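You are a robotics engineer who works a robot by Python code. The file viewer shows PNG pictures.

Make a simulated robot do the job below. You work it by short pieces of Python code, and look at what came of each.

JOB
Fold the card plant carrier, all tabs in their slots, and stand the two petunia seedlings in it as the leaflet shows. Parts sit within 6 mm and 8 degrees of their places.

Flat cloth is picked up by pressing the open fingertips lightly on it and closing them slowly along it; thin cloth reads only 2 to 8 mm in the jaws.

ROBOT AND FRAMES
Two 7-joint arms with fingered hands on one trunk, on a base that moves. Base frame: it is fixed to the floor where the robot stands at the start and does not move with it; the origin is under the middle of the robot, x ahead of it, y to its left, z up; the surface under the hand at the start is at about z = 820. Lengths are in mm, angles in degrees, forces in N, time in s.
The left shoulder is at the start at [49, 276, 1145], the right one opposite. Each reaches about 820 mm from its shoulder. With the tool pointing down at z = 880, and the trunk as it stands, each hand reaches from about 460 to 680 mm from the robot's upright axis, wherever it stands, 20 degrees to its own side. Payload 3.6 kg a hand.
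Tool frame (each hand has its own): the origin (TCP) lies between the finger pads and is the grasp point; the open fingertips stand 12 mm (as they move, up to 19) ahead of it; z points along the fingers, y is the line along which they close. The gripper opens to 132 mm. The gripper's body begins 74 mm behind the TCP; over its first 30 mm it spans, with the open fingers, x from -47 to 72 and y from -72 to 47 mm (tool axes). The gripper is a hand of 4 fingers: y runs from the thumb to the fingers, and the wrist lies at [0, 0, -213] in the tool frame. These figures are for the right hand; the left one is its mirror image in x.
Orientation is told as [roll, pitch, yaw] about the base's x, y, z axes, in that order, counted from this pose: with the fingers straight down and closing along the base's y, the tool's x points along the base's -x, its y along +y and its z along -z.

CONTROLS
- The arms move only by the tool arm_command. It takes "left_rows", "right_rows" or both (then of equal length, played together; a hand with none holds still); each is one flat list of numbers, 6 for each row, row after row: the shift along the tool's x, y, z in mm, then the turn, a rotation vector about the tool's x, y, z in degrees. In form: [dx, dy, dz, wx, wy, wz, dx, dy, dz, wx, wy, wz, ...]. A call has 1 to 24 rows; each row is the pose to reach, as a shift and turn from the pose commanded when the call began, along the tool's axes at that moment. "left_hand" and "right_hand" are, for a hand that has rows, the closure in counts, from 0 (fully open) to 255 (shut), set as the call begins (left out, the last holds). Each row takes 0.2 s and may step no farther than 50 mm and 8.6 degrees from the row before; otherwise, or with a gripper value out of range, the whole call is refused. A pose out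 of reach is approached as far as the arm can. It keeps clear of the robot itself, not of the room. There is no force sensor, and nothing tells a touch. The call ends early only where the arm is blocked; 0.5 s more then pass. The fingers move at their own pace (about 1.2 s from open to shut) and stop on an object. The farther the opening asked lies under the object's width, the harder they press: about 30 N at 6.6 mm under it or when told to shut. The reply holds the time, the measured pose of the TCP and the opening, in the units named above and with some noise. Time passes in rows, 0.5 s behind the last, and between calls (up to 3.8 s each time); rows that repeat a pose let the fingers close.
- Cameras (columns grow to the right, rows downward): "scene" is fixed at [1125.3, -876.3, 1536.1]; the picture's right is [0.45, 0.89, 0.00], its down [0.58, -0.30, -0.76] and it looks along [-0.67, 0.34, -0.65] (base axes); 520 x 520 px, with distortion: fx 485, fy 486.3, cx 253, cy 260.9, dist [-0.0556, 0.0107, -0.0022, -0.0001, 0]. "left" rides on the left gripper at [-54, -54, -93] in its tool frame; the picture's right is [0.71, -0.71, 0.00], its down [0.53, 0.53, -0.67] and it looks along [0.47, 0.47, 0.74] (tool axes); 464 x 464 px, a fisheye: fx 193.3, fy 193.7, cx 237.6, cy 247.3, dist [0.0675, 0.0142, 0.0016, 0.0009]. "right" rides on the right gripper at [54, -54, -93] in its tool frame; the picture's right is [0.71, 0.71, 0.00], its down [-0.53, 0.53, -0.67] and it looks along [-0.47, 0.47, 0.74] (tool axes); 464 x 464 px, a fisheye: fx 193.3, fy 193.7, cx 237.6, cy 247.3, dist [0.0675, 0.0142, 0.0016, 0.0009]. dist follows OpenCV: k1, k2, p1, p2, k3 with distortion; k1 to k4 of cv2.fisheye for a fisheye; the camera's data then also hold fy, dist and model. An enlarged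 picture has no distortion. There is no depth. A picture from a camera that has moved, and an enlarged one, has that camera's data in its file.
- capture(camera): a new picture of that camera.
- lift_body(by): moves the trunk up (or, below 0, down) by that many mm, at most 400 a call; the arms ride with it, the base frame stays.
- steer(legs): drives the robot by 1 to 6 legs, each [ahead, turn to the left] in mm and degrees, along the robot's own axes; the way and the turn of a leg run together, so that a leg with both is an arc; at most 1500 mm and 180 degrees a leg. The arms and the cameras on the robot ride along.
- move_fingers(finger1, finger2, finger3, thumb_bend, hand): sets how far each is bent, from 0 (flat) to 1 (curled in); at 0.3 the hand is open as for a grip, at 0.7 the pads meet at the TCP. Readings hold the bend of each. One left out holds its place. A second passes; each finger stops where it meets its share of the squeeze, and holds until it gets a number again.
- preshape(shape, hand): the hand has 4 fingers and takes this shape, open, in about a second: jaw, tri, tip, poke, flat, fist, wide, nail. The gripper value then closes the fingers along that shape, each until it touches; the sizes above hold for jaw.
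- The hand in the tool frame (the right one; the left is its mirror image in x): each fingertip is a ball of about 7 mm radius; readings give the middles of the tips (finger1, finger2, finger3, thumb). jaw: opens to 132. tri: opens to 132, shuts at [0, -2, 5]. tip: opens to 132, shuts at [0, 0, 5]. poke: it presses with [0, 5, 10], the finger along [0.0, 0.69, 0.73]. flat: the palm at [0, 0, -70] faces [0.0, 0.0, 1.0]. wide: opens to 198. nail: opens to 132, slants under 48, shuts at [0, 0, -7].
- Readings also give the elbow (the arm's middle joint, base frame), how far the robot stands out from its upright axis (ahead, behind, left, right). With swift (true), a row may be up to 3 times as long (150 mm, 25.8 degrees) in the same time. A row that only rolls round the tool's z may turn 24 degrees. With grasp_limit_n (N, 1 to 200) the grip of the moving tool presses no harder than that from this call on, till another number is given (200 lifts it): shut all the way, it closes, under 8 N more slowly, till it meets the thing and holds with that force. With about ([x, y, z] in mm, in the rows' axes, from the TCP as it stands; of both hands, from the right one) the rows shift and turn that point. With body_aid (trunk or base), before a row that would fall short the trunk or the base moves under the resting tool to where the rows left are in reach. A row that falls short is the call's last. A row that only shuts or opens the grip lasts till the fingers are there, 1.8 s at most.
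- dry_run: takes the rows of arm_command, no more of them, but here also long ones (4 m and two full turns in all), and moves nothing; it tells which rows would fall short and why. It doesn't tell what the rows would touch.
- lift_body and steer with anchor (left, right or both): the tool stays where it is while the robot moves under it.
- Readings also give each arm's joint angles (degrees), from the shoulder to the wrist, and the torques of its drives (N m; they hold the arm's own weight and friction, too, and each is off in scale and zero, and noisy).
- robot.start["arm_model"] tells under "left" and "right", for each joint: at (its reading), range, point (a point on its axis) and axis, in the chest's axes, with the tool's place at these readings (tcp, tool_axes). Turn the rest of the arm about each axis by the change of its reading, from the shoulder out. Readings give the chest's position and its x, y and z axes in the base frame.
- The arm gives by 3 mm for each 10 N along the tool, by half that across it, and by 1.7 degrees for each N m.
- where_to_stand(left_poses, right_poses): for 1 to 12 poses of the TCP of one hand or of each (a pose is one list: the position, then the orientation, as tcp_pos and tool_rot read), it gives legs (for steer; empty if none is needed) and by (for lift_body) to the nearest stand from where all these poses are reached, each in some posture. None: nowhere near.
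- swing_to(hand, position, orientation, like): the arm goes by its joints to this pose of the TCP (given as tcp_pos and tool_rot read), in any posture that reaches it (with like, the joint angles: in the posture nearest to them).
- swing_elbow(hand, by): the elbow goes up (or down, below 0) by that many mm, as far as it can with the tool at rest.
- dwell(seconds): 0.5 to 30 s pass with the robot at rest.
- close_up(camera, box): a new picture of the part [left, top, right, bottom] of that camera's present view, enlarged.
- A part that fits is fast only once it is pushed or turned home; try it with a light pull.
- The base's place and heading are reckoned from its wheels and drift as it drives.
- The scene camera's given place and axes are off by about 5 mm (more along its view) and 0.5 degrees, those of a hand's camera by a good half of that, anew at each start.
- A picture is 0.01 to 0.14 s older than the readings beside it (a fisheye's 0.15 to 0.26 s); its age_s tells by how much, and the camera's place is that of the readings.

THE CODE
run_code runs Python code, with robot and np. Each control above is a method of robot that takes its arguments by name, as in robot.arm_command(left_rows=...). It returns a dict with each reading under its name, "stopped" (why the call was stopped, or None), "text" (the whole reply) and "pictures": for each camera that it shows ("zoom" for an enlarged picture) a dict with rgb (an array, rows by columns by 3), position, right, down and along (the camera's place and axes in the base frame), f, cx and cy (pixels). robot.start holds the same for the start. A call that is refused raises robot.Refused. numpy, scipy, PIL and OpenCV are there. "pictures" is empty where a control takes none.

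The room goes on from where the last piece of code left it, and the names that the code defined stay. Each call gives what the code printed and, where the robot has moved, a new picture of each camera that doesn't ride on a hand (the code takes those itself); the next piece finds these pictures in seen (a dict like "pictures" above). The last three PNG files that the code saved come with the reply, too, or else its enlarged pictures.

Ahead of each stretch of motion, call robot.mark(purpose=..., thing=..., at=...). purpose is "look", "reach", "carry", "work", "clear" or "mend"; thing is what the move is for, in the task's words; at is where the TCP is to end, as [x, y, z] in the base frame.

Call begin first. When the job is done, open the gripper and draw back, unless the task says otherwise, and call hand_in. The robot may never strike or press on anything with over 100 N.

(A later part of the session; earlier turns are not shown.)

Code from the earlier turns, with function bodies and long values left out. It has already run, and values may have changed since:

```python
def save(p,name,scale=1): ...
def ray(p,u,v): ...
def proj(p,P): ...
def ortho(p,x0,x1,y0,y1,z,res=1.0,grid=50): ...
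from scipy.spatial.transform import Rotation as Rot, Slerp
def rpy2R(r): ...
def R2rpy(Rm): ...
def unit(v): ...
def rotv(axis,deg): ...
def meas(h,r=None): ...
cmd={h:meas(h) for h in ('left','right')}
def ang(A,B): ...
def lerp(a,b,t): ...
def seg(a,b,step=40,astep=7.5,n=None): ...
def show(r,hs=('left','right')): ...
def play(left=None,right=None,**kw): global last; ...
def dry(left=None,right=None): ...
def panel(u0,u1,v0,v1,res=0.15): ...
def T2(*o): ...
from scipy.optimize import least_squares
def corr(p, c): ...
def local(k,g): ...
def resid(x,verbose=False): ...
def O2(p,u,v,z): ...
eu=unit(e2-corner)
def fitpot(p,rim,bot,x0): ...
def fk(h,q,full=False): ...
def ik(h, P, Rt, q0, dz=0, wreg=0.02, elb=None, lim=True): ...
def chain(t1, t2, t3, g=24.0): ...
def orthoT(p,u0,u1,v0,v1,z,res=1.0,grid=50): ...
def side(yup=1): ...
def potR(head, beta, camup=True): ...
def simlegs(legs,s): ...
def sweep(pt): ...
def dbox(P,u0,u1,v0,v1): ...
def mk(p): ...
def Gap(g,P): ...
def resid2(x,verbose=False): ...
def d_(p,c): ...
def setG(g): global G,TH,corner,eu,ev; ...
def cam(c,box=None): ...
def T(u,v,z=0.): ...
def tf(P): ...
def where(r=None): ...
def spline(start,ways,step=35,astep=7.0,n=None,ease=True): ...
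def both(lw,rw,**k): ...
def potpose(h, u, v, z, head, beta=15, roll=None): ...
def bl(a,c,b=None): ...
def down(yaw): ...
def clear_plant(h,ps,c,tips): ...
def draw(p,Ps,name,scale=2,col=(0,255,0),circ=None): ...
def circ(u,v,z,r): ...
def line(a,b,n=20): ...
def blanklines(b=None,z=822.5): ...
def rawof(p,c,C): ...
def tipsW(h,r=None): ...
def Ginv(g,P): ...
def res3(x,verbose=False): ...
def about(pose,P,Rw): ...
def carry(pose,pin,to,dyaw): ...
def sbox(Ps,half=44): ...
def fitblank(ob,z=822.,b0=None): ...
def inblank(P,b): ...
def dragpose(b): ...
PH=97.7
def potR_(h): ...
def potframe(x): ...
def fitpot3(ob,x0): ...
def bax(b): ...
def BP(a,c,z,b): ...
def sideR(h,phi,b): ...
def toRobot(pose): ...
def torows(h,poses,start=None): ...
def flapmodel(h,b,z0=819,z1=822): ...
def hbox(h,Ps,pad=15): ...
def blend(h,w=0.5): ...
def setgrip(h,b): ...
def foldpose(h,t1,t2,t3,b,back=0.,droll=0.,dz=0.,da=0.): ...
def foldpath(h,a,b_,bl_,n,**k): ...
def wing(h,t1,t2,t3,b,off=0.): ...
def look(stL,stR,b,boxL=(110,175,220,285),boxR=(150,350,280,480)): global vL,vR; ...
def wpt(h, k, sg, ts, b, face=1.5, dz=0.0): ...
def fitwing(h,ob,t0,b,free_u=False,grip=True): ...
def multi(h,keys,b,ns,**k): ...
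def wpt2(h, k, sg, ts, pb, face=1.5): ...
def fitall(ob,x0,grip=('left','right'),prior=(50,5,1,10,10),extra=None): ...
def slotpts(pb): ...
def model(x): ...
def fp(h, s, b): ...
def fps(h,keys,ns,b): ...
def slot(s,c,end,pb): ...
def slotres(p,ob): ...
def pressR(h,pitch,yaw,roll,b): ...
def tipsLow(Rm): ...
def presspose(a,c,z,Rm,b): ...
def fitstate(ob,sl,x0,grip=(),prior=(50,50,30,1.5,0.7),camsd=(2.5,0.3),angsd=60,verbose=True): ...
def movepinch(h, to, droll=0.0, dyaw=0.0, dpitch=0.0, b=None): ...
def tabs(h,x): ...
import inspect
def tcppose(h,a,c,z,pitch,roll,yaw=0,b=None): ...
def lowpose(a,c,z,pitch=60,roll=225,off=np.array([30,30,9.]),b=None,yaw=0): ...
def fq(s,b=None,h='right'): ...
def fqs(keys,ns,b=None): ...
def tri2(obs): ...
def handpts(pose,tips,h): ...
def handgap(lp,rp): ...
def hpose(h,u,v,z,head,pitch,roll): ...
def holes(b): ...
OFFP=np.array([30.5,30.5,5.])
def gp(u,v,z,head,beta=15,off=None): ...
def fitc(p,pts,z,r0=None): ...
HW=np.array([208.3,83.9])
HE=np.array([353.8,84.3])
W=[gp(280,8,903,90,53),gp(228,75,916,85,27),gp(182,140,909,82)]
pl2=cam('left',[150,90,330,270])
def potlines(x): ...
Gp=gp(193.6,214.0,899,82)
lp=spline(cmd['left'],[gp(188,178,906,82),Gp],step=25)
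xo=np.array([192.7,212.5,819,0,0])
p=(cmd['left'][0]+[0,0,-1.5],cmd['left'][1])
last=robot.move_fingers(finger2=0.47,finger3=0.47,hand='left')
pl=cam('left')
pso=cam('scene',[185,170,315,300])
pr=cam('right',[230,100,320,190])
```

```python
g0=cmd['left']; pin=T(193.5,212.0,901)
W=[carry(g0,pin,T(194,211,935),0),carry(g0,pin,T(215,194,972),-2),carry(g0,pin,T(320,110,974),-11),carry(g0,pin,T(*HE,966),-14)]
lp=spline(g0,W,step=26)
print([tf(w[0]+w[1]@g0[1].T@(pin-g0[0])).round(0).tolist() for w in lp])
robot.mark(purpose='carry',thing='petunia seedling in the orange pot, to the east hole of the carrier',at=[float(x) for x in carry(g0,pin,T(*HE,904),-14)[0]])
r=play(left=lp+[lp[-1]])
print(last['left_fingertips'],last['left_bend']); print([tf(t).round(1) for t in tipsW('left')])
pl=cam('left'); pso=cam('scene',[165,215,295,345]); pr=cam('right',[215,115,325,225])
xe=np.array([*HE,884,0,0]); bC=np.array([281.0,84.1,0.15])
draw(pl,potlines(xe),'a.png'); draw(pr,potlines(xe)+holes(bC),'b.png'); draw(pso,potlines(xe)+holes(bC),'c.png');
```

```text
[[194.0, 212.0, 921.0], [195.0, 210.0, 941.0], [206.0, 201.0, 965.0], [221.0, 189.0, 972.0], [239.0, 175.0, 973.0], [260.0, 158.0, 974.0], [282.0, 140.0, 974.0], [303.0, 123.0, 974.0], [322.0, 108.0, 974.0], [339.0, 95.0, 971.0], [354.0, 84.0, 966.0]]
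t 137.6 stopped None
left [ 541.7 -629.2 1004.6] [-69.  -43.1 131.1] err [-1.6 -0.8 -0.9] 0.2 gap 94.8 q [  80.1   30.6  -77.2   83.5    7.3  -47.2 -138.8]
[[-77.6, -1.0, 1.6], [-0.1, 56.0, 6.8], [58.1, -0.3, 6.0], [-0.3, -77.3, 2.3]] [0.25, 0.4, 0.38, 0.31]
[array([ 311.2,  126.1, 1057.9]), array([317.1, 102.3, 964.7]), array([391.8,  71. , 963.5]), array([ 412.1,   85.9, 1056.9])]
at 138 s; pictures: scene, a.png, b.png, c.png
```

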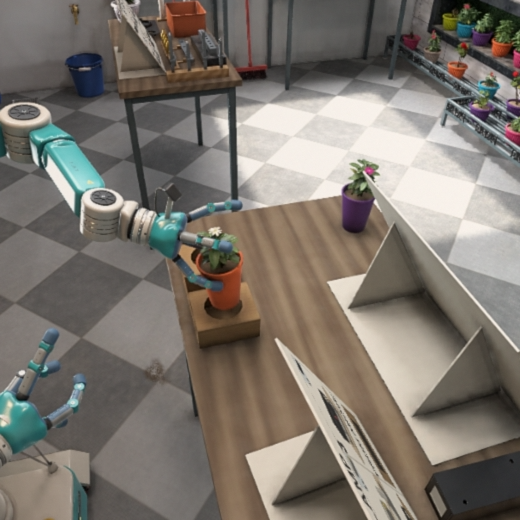

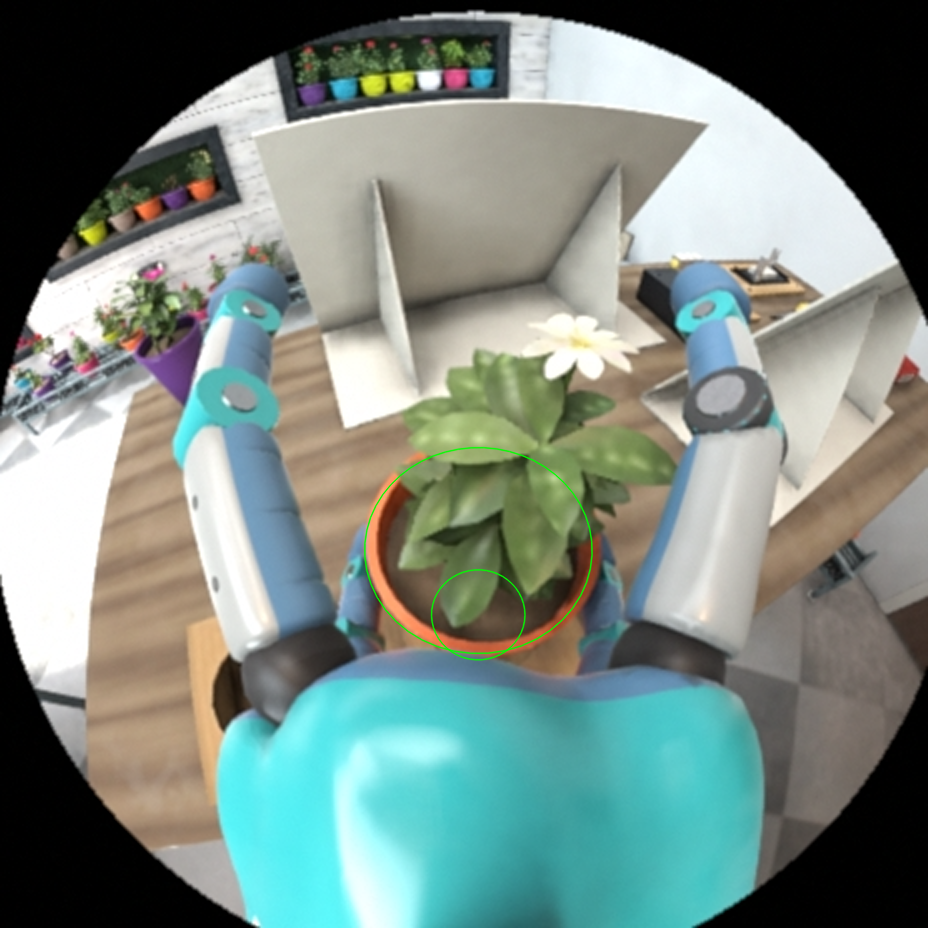

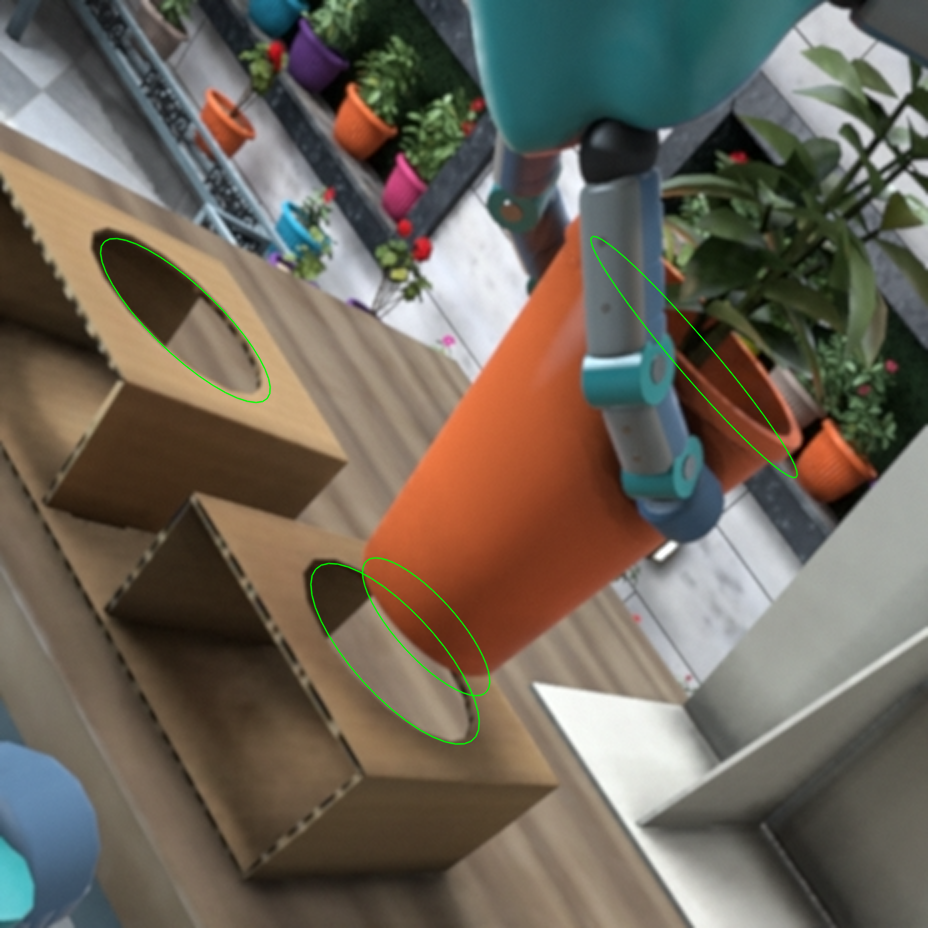

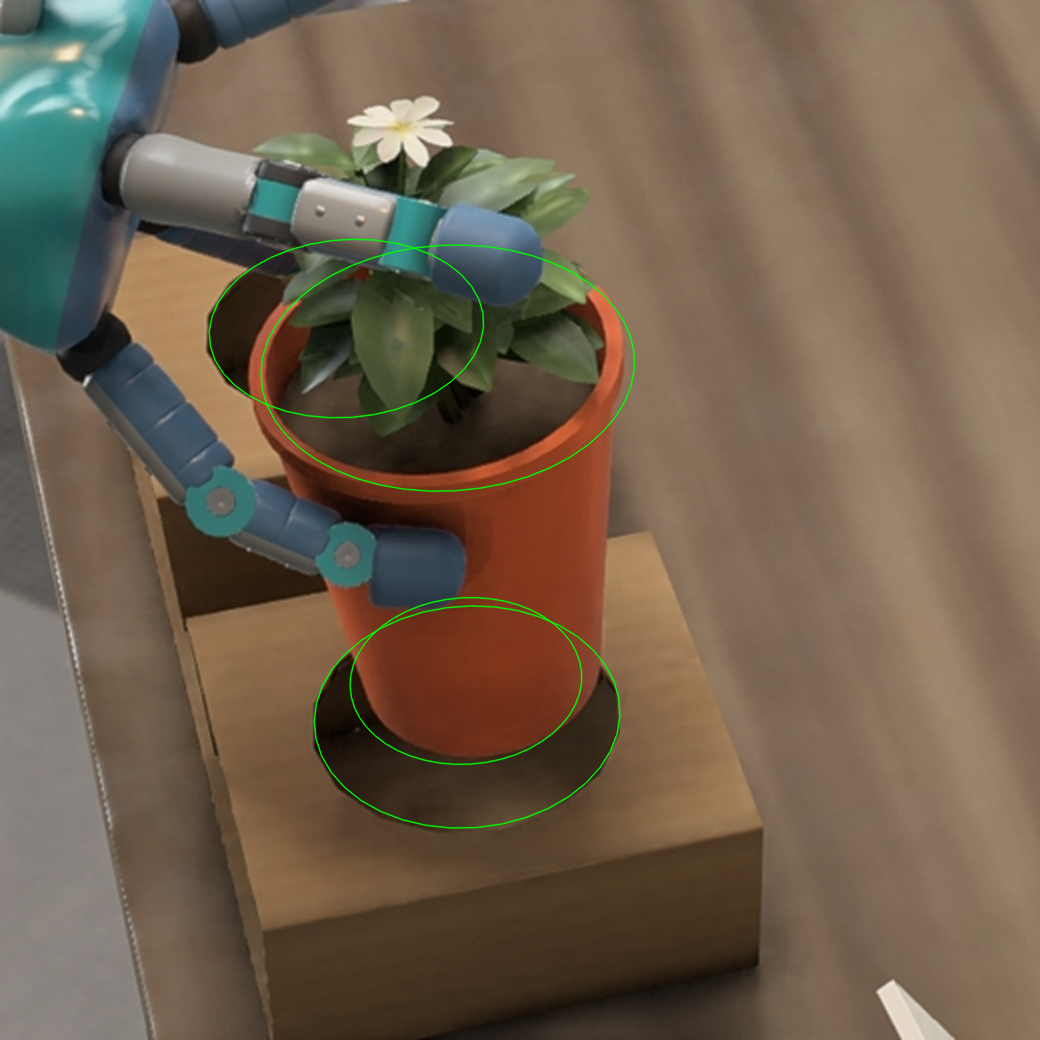

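```python
pso=cam('scene',[180,235,270,325]); pr=cam('right',[240,130,320,210])
save(pso,'a.png',2); save(pr,'b.png',2)
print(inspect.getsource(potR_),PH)
```

```text
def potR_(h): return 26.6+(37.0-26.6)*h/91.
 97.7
at 138 s; pictures: a.png, b.png
```

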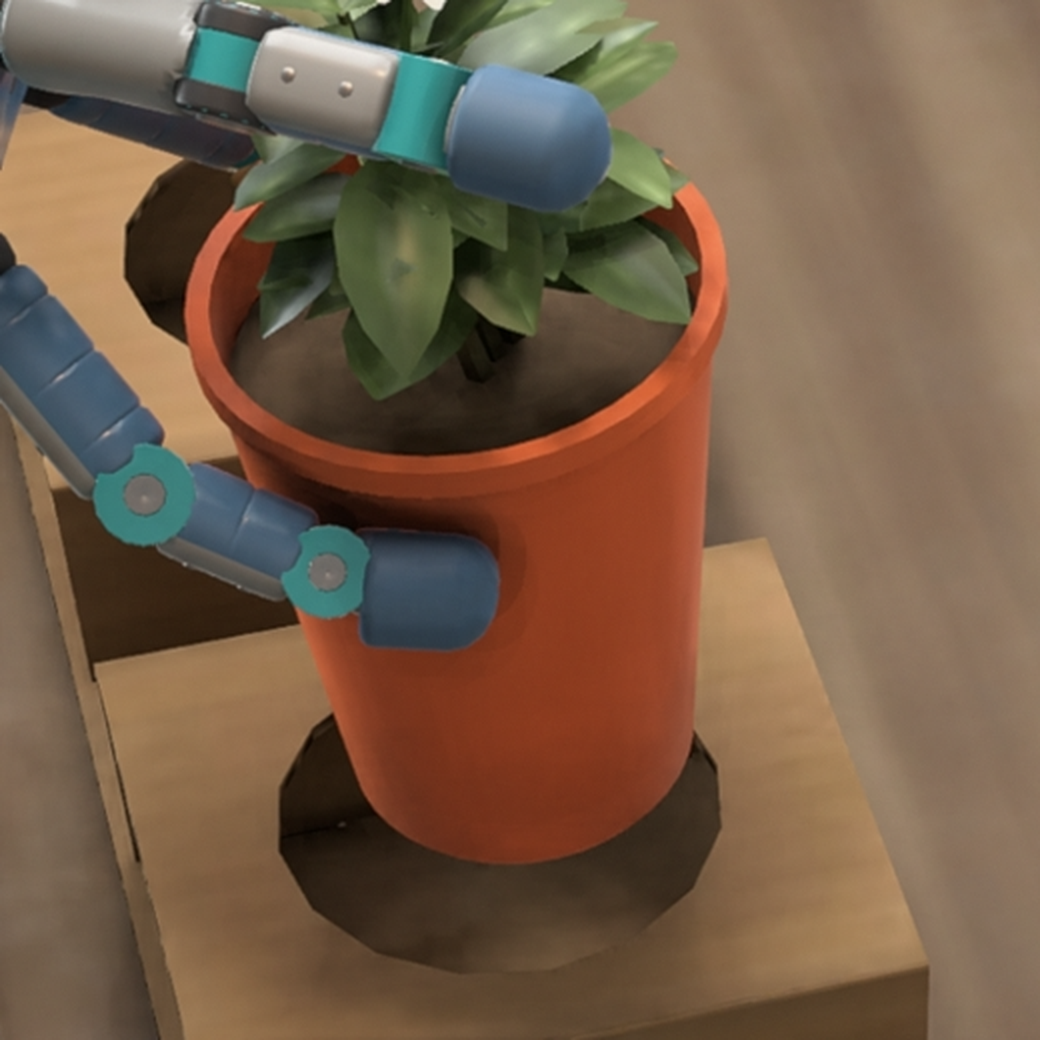

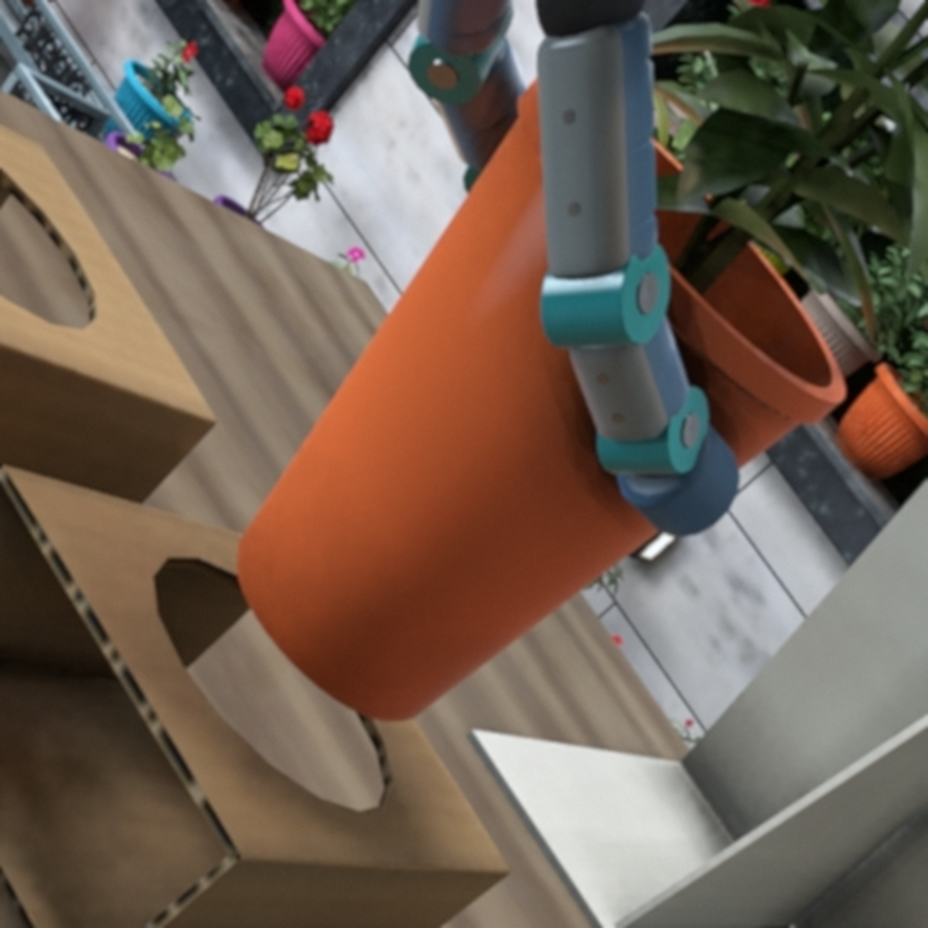

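```python
def fitpot4(ob,x0,shape=None,hole=None,verbose=True):
    # x: u,v,z, lean about u, lean about v, dR, dH ; per-camera turn (2) for the right camera, tied by the hole's rim
    def f(x):
        B,Rm=potframe(x[:5]); r=[]; dR,dH=(x[5],x[6]) if shape is None else shape
        for p,kind,pts_ in ob:
            k=7 if p['name']=='right' else 9 if p['name']=='scene' else 11
            for u,v in pts_:
                o,d=ray(p,(u-.5)/2,(v-.5)/2); o=o+x[k]*p['right']+x[k+1]*p['down']
                if kind=='hole':
                    t=(872.3-o[2])/d[2]; q=tf(o+t*d)[:2]-hole; n=T(*unit(q),0)-T(0,0,0); m=unit(np.cross([-n[1],n[0],0],d))
                    r.append((np.hypot(*q)-35.9)*abs(n@m)); continue
                o=Rm.T@(o-B); d=Rm.T@d
                if kind=='side':
                    hs=np.linspace(0,93,187); w=np.stack([0*hs,0*hs,hs],1)-o; dist=np.linalg.norm(w-np.outer(w@d,d),axis=1); r.append((dist-(potR_(hs)+dR)*0.9935).min())
                else:
                    h,rad={'rim':(PH+dH,40.1+dR),'lip':(PH+dH-6.5,39.6+dR),'bot':(0.5,26.8+dR)}[kind]
                    t=(h-o[2])/d[2]; q=o+t*d; n=unit(np.r_[q[:2],0]); tg=np.array([-n[1],n[0],0]); m=unit(np.cross(tg,d))
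                    r.append((np.hypot(*q[:2])-rad)*abs(n@m))
        f.n=len(r)
        return np.r_[r,0.01*x[3:5],0.05*x[5:7],0.1*x[7:13]]
    s=least_squares(f,np.r_[x0,np.zeros(8)]); print('bottom',s.x[:3],'lean about u, v',s.x[3:5],'dR,dH',s.x[5:7],'cams',s.x[7:]); 
    if verbose: print('res',s.fun[:f.n])
    return s.x
ob=[(pso,'side',[(240,456),(310,650),(350,755),(710,400),(701,600),(694,720)]),(pso,'bot',[(510,864),(420,843),(610,838),(668,790)]),
    (pso,'rim',[(186,310),(725,270),(300,445),(430,473),(580,445),(690,360)]),(pso,'hole',[(279,790),(307,902),(372,951),(460,972),(555,968),(696,884),(720,820)]),
    (pr,'side',[(480,177),(380,325),(270,492),(450,690),(560,606),(770,446)]),(pr,'bot',[(238,570),(265,630),(320,686),(385,720)]),(pr,'rim',[(845,390),(810,320)]),
    (pr,'hole',[(154,580),(163,633),(230,727),(325,800),(370,808),(390,772),(200,561)])]
xf=fitpot4(ob,[*HE,884,0,0],hole=HE)
draw(pso,potlines(xf[:5]),'a.png'); draw(pr,potlines(xf[:5]),'b.png');
```

```text
bottom [351.9  89.1 887.3] lean about u, v [3.9 0.3] dR,dH [0.8 1.1] cams [ 2.8  2.1  0.3 -1.3  0.   0. ]
res [ 0.3  0.2 -0.1  0.1  0.2  0.   0.7  0.2  0.4  0.  -0.8 -0.8 -0.6  0.3  0.7 -0.2  0.4 -0.1 -0.2 -0.7 -0.4 -0.1 -0.2  0.3  0.4  0.1 -0.2 -0.2  0.  -0.5  0.1
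 -0.2 -0.6  0.1  0.2 -0.4  0.4  0.3  0.3  0.4  0.4 -0.6]
at 138 s; pictures: a.png, b.png
```

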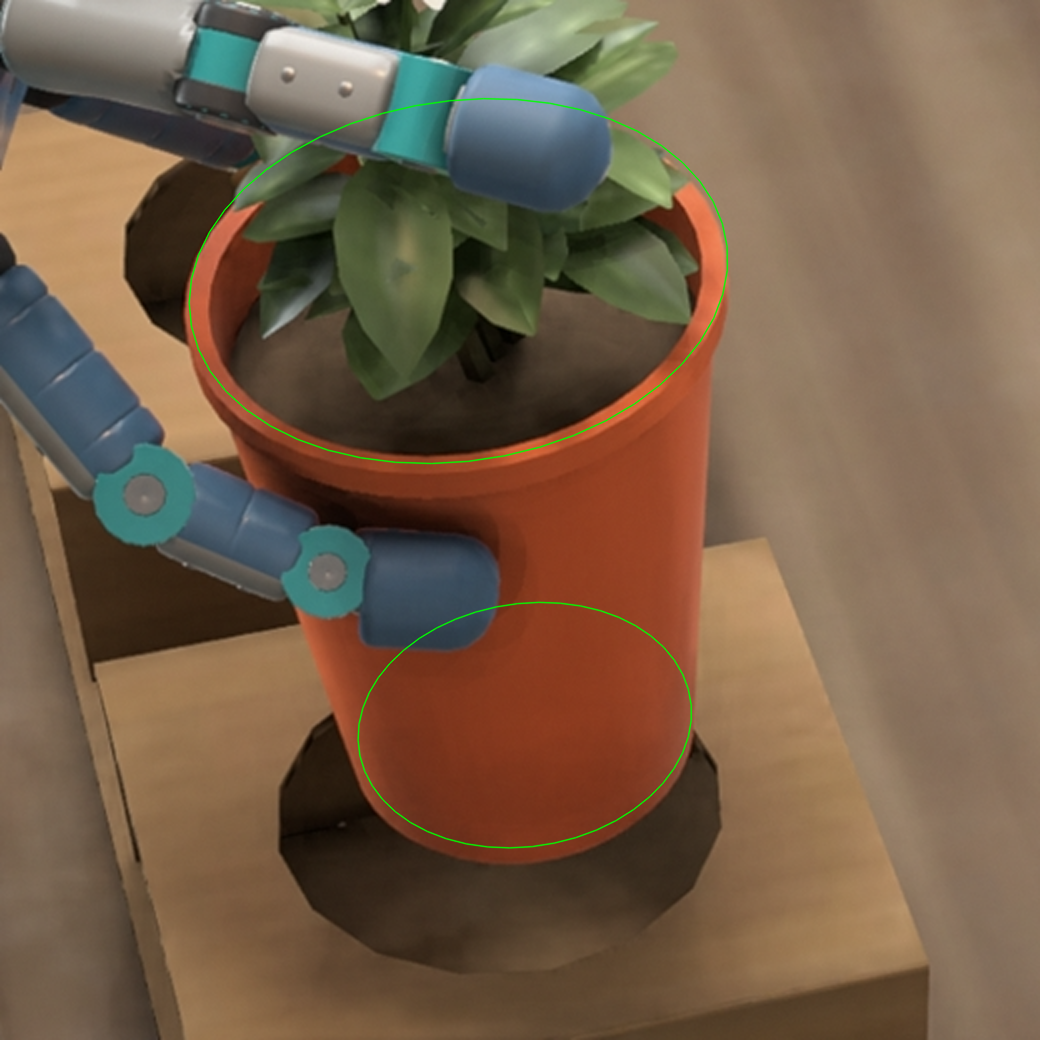

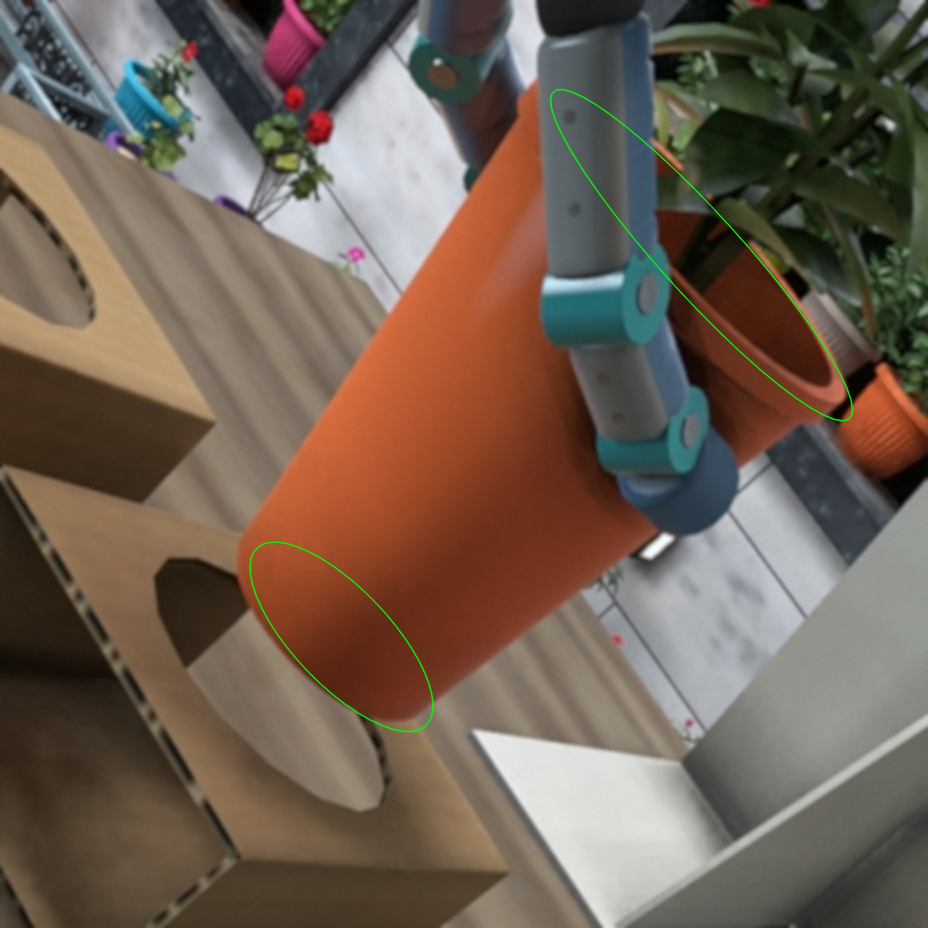

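```python
B=T(352.4,89.0,885.5); Rw_=Rot.from_rotvec(np.radians(-3.7)*eu).as_matrix()
lev=about(cmd['left'],B,Rw_)
def at(z): return lev[0]+T(*HE,z)-B,lev[1]
lp=[lerp(cmd['left'],at(878),0.5),at(876),at(860),at(845),at(833),at(826),at(823),at(823)]
r=play(left=lp)
print(last['left_fingertips'],last['left_bend']); print([tf(t).round(1) for t in tipsW('left')])
pl=cam('left'); pso=cam('scene',[165,235,285,355]); pr=cam('right',[200,125,310,235])
xe=np.array([*HE,822,0,0])
draw(pl,potlines(xe),'a.png'); save(pr,'b.png',2); draw(pso,potlines(xe)+holes(bC),'c.png');
```

```text
t 139.4 stopped None
left [ 543.7 -625.2  943.7] [-65.6 -40.8 128.8] err [-1.6  0.5  1.2] 0.2 gap 94.8 q [  75.6   26.9  -78.7   77.2    4.1  -43.1 -136.3]
[[-77.6, -1.0, 1.6], [0.2, 55.1, 6.5], [58.1, -0.3, 6.0], [-0.3, -77.3, 2.3]] [0.25, 0.4, 0.38, 0.31]
[array([312. , 133.5, 994.6]), array([319.1, 103.8, 903.6]), array([393. ,  72.9, 904.1]), array([412.9,  93.4, 996.5])]
at 139 s; pictures: scene, a.png, b.png, c.png
```

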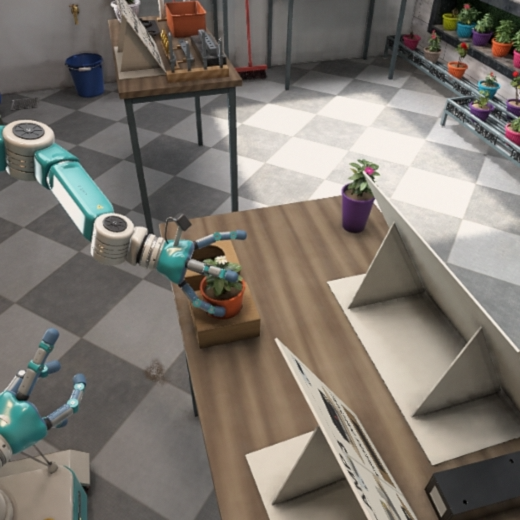

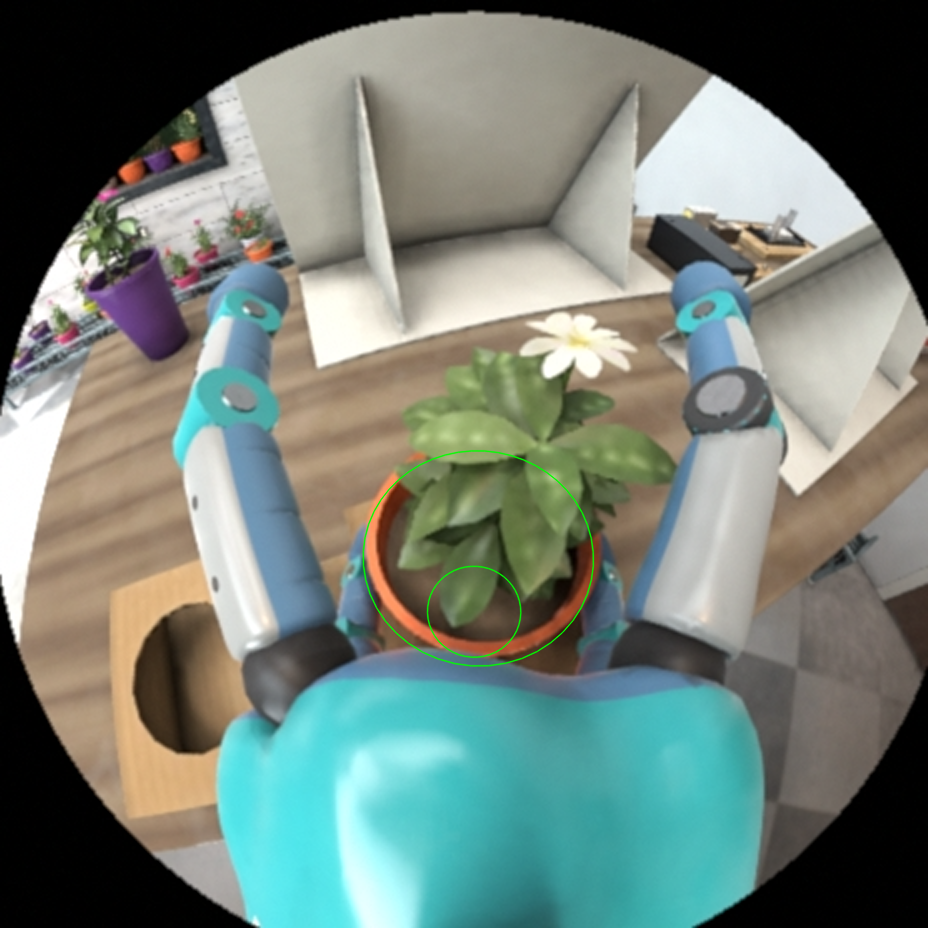

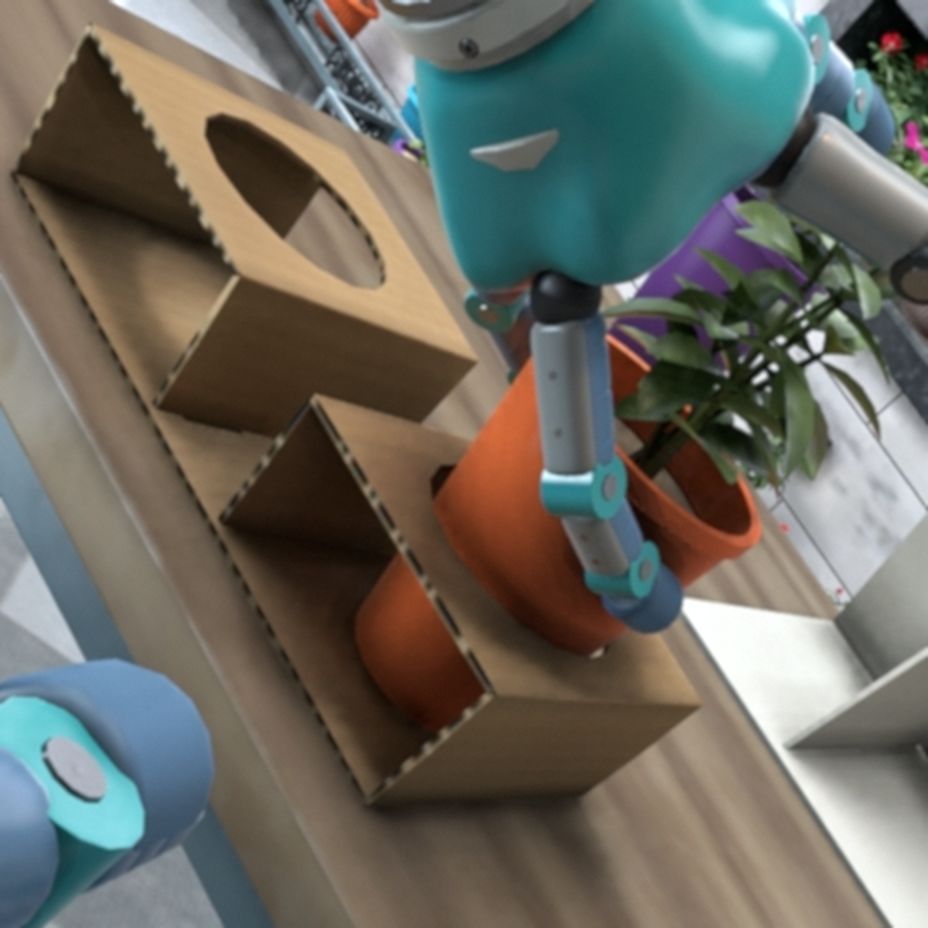

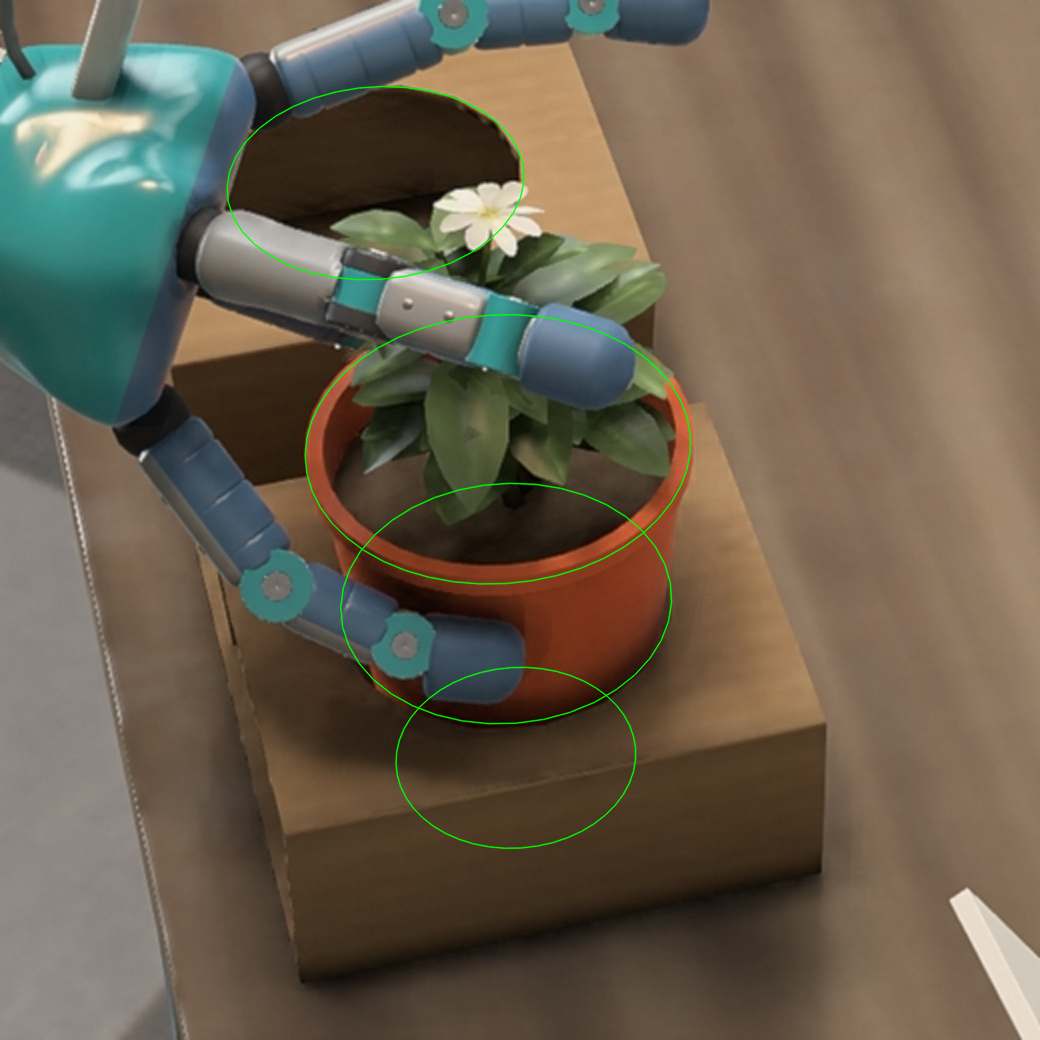

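```python
robot.mark(purpose='clear',thing='petunia seedling in the orange pot',at=[float(x) for x in gp(322,8,912,70,17)[0]])
last=robot.move_fingers(finger2=0.26,finger3=0.26,hand='left'); show(last,['left'])
print(last['left_fingertips'],last['left_bend']); print([tf(t).round(1) for t in tipsW('left')])
pl=cam('left'); pso=cam('scene',[165,235,285,355]); pr=cam('right',[200,125,310,235])
draw(pl,potlines(xe),'a.png'); save(pr,'b.png',2); draw(pso,potlines(xe)+holes(bC),'c.png');
xr,yr,hr=last['robot x, y, heading']; fw=np.array([np.cos(np.radians(hr)),np.sin(np.radians(hr)),0])
for D in (215,235):
    print('drive',D); q=np.array(last['left_joint angles'])
    for w in [gp(131,370,905,88),gp(131.4,453,899,88),gp(135,445,975,86),gp(180,250,975,70),gp(*HW,970,50),gp(*HW,903,50,18),gp(*(HW-[55,65]),915,50,18)]:
        q,e,el=ik('left',*toRobot((w[0]-D*fw,w[1])),q); print(q.round(0),round(e,1),el.round(0))
```

```text
t 140.6 stopped None
left [ 543.7 -627.2  942.5] [-65.5 -40.7 128.6] err [-1.6 -1.5 -0. ] 0.2 gap 95.1 q [  75.5   26.8  -78.8   77.2    4.1  -43.2 -136.3]
[[-77.6, -1.0, 1.6], [-0.4, 74.9, 4.1], [77.5, -0.1, 4.4], [-0.3, -77.3, 2.3]] [0.25, 0.28, 0.26, 0.23]
[array([312.5, 131.8, 993.3]), array([304. , 101.1, 889.8]), array([404.1,  60.1, 890.6]), array([413.3,  91.4, 995.3])]
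drive 215
[  70.   44.  -75.   76.    0.  -43. -132.] 0.0 [ 321.  417. 1073.]
[  76.   26.  -77.   34.    4.  -20. -135.] 0.0 [ 351.  316. 1068.]
[  83.   36.  -82.   49.   19.  -26. -143.] 0.0 [ 351.  356. 1120.]
[  73.   62.  -75.  111.    6.  -44. -136.] 0.0 [ 279.  490. 1126.]
[  64.   77.  -74.  140.   -3.  -38. -134.] 0.0 [ 211.  546. 1135.]
[  56.   72.  -77.  135.  -11.  -37. -135.] 0.0 [ 217.  539. 1093.]
[  11.   74.  -30.  144.   14.  -29. -172.] 8.6 [  86.  576. 1028.]
drive 235
[  69.   47.  -75.   82.   -1.  -47. -131.] 0.0 [ 314.  431. 1073.]
[  74.   32.  -77.   48.    2.  -28. -133.] 0.0 [ 344.  353. 1068.]
[  82.   40.  -80.   59.   16.  -32. -141.] 0.0 [ 344.  381. 1120.]
[  72.   64.  -75.  116.    5.  -47. -135.] 0.0 [ 272.  497. 1127.]
[  52.   76.  -62.  144.    3.  -40. -144.] 0.1 [ 195.  553. 1103.]
[  45.   71.  -65.  139.   -6.  -39. -146.] 0.0 [ 195.  546. 1061.]
[   6.   75.  -28.  144.   12.  -25. -172.] 22.7 [  71.  579. 1029.]
at 141 s; pictures: scene, a.png, b.png, c.png
```

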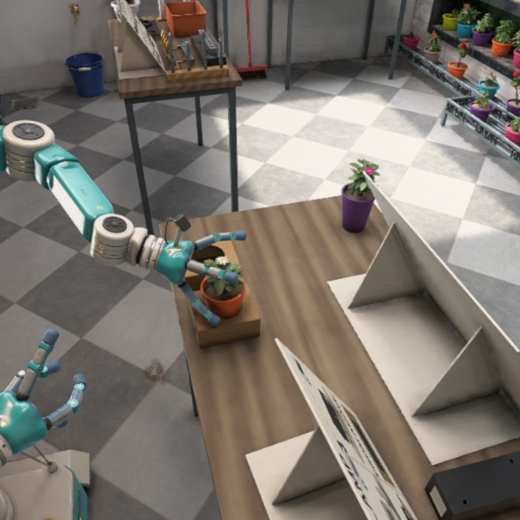

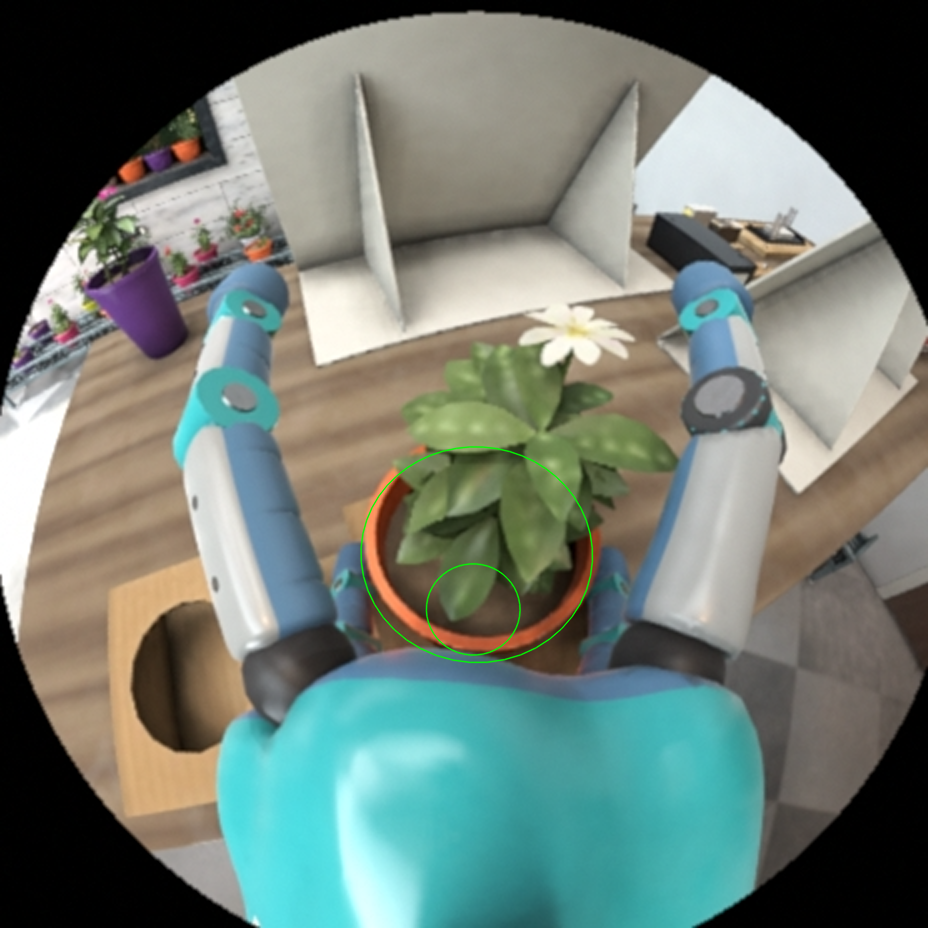

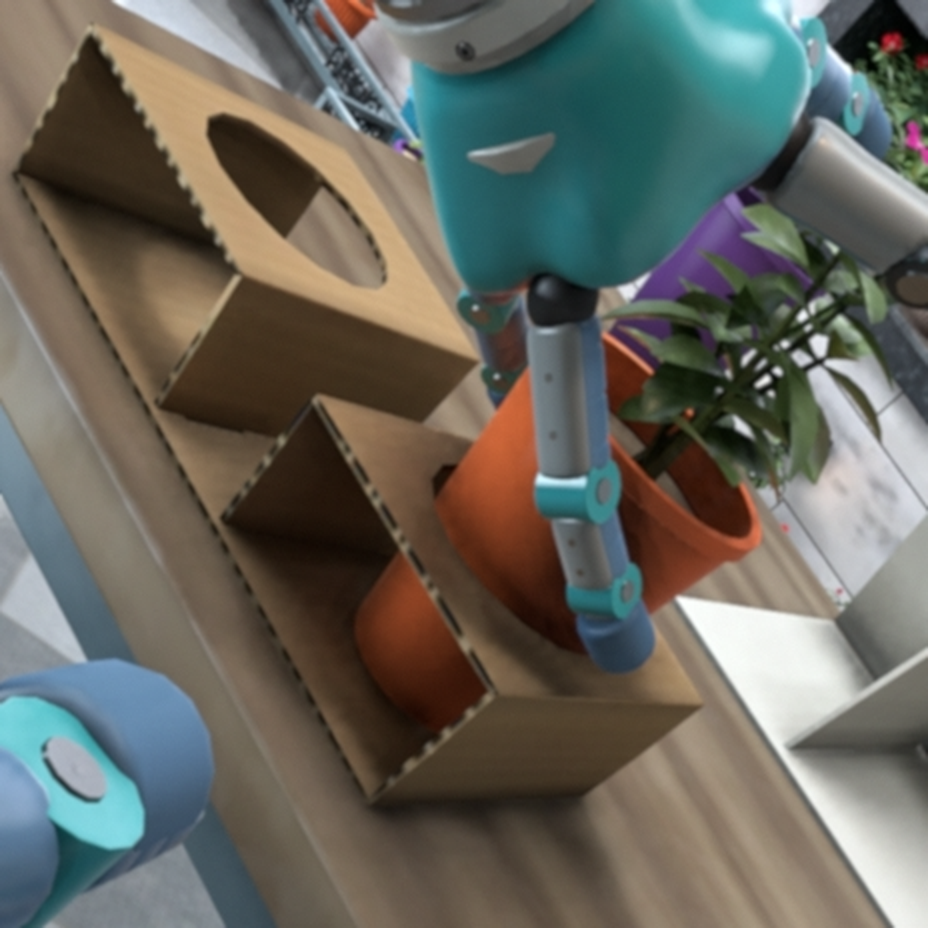

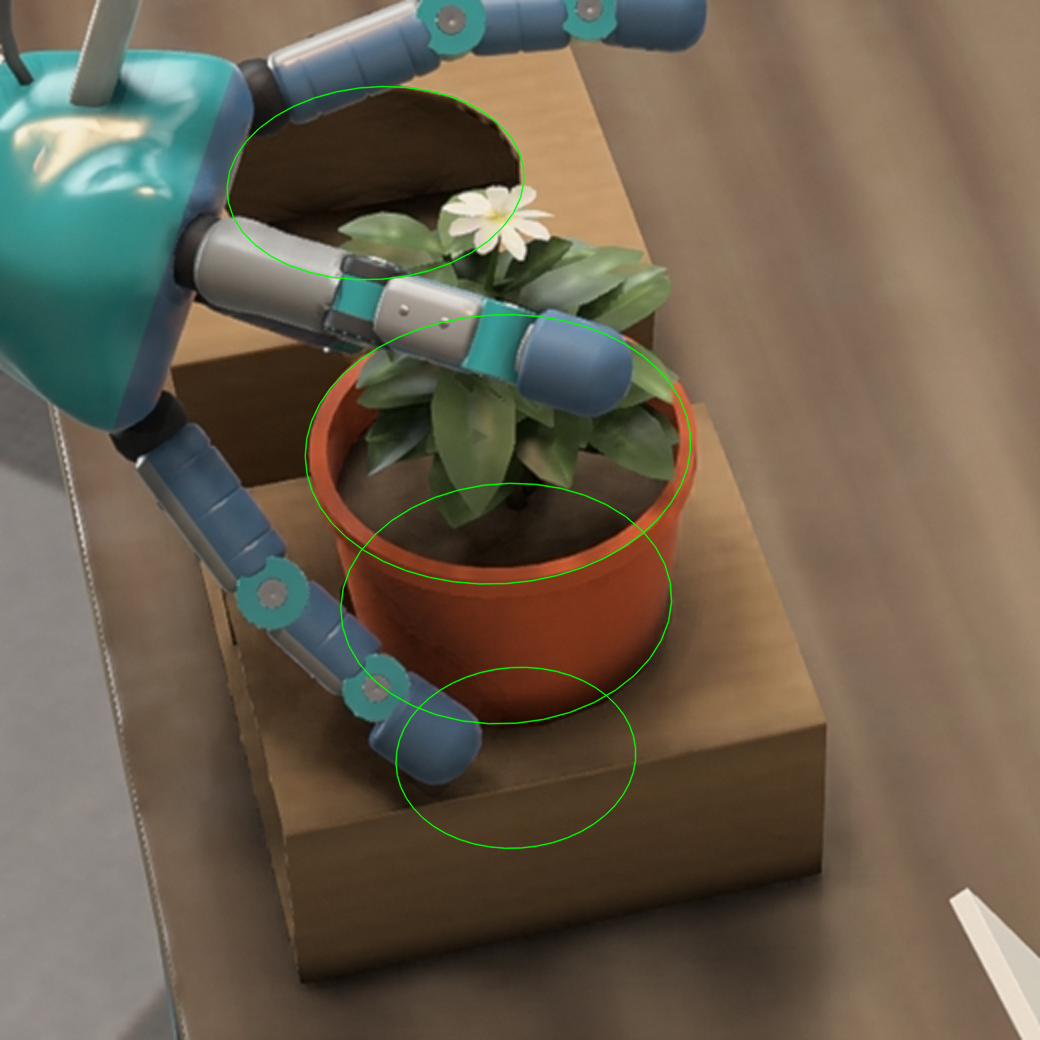

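```python
def potgap(path,c,h='left'):
    out=[]
    for w in path:
        A,ra=handpts(w,last[h+'_fingertips'],h); Q=np.array([tf(a) for a in A])
        dr=np.linalg.norm(Q[:,:2]-c,axis=1)-np.where(Q[:,2]<905,36,44); dz=Q[:,2]-1003
        d=np.where(dz>0,np.hypot(np.maximum(dr,0),dz),dr)-ra; out.append(round(float(d.min())))
    return out
W=[gp(338,42,906,68,18),gp(305,-5,912,72,17),gp(215,20,915,82,15),gp(128,135,912,88)]
lp=spline(cmd['left'],W); print(len(lp),potgap([cmd['left']]+lp,HE))
print([tf(w[0]+w[1]@OFFP).round(0).tolist() for w in lp])
r=dry(left=lp)
D=220; q=np.array(last['left_joint angles'])
for w in [gp(131,370,905,88),gp(131.4,453,899,88),gp(135,445,975,86),gp(170,250,975,60),gp(*HW,970,30),gp(*HW,903,30,18),gp(*(HW-[74,42]),915,30,18),gp(*(HW-[110,60]),950,30,18)]:
    q,e,el=ik('left',*toRobot((w[0]-D*fw,w[1])),q); print(q.round(0),round(e,1),el.round(0))
print(tf(np.array(last['right_elbow'])), [tf(t).round(0) for t in tipsW('right')], last['stands out'])
```

```text
11 [-4, -3, 3, 20, 26, 26, 36, 50, 68, 88, 105, 117]
[[348.0, 63.0, 903.0], [336.0, 37.0, 907.0], [319.0, 6.0, 910.0], [294.0, -6.0, 913.0], [258.0, 0.0, 914.0], [223.0, 15.0, 915.0], [198.0, 33.0, 915.0], [175.0, 55.0, 915.0], [155.0, 81.0, 914.0], [139.0, 108.0, 913.0], [128.0, 135.0, 912.0]]
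every row is in reach
left fingertips at the last pose, as now bent (base frame): [[280.0, -503.0, 1008.0], [276.0, -528.0, 903.0], [380.0, -556.0, 901.0], [387.0, -530.0, 1008.0]]
[  70.   45.  -75.   77.    0.  -44. -131.] 0.0 [ 319.  421. 1073.]
[  76.   28.  -77.   38.    4.  -22. -134.] 0.0 [ 350.  327. 1068.]
[  83.   37.  -81.   52.   18.  -28. -143.] 0.0 [ 349.  363. 1120.]
[  71.   67.  -74.  109.    8.  -27. -140.] 0.0 [ 259.  510. 1130.]
[  62.   82.  -72.  130.    3.   -4. -144.] 0.0 [ 191.  557. 1143.]
[  55.   76.  -72.  125.   -2.   -4. -148.] 0.0 [ 201.  550. 1103.]
[  34.   90.  -55.  130.    2.    7. -154.] 0.0 [ 117.  585. 1129.]
[  25.  102.  -44.  132.   17.   16. -163.] 0.0 [  78.  588. 1181.]
[ 857.4 -333.8 1192.6] [array([ 512., -172., 1046.]), array([ 513., -165.,  946.]), array([ 515., -211.,  853.]), array([ 486., -195.,  950.])] [727.0, 259.0, 389.0, 578.0]
at 141 s; pictures: scene
```

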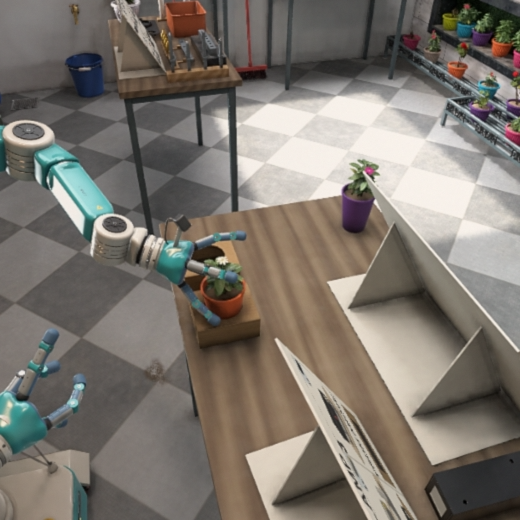

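```python
W=[gp(337.5,44,906,68,18),gp(312,-4,912,70,17),gp(215,20,915,82,15),gp(128,135,912,88)]
lp=spline(cmd['left'],W)
r=play(left=lp)
pso=cam('scene',[165,215,295,345]); draw(pso,potlines(xe)+holes(bC),'c.png')
pl=cam('left'); pl2=cam('left',[200,90,290,180]); 
xp=np.array([131.4,453,819,0,0]); draw(pl,potlines(xp),'a.png'); draw(pl2,potlines(xp),'b.png');
```

```text
t 143.3 stopped None
left [ 328.6 -532.3  953.8] [-69.3 -43.  150.8] err [-1.9 -0.6 -1.2] 0.5 gap 95.1 q [  69.1   47.4  -75.4   82.8   -0.3  -46.6 -130.9]
at 143 s; pictures: scene, c.png, a.png, b.png
```

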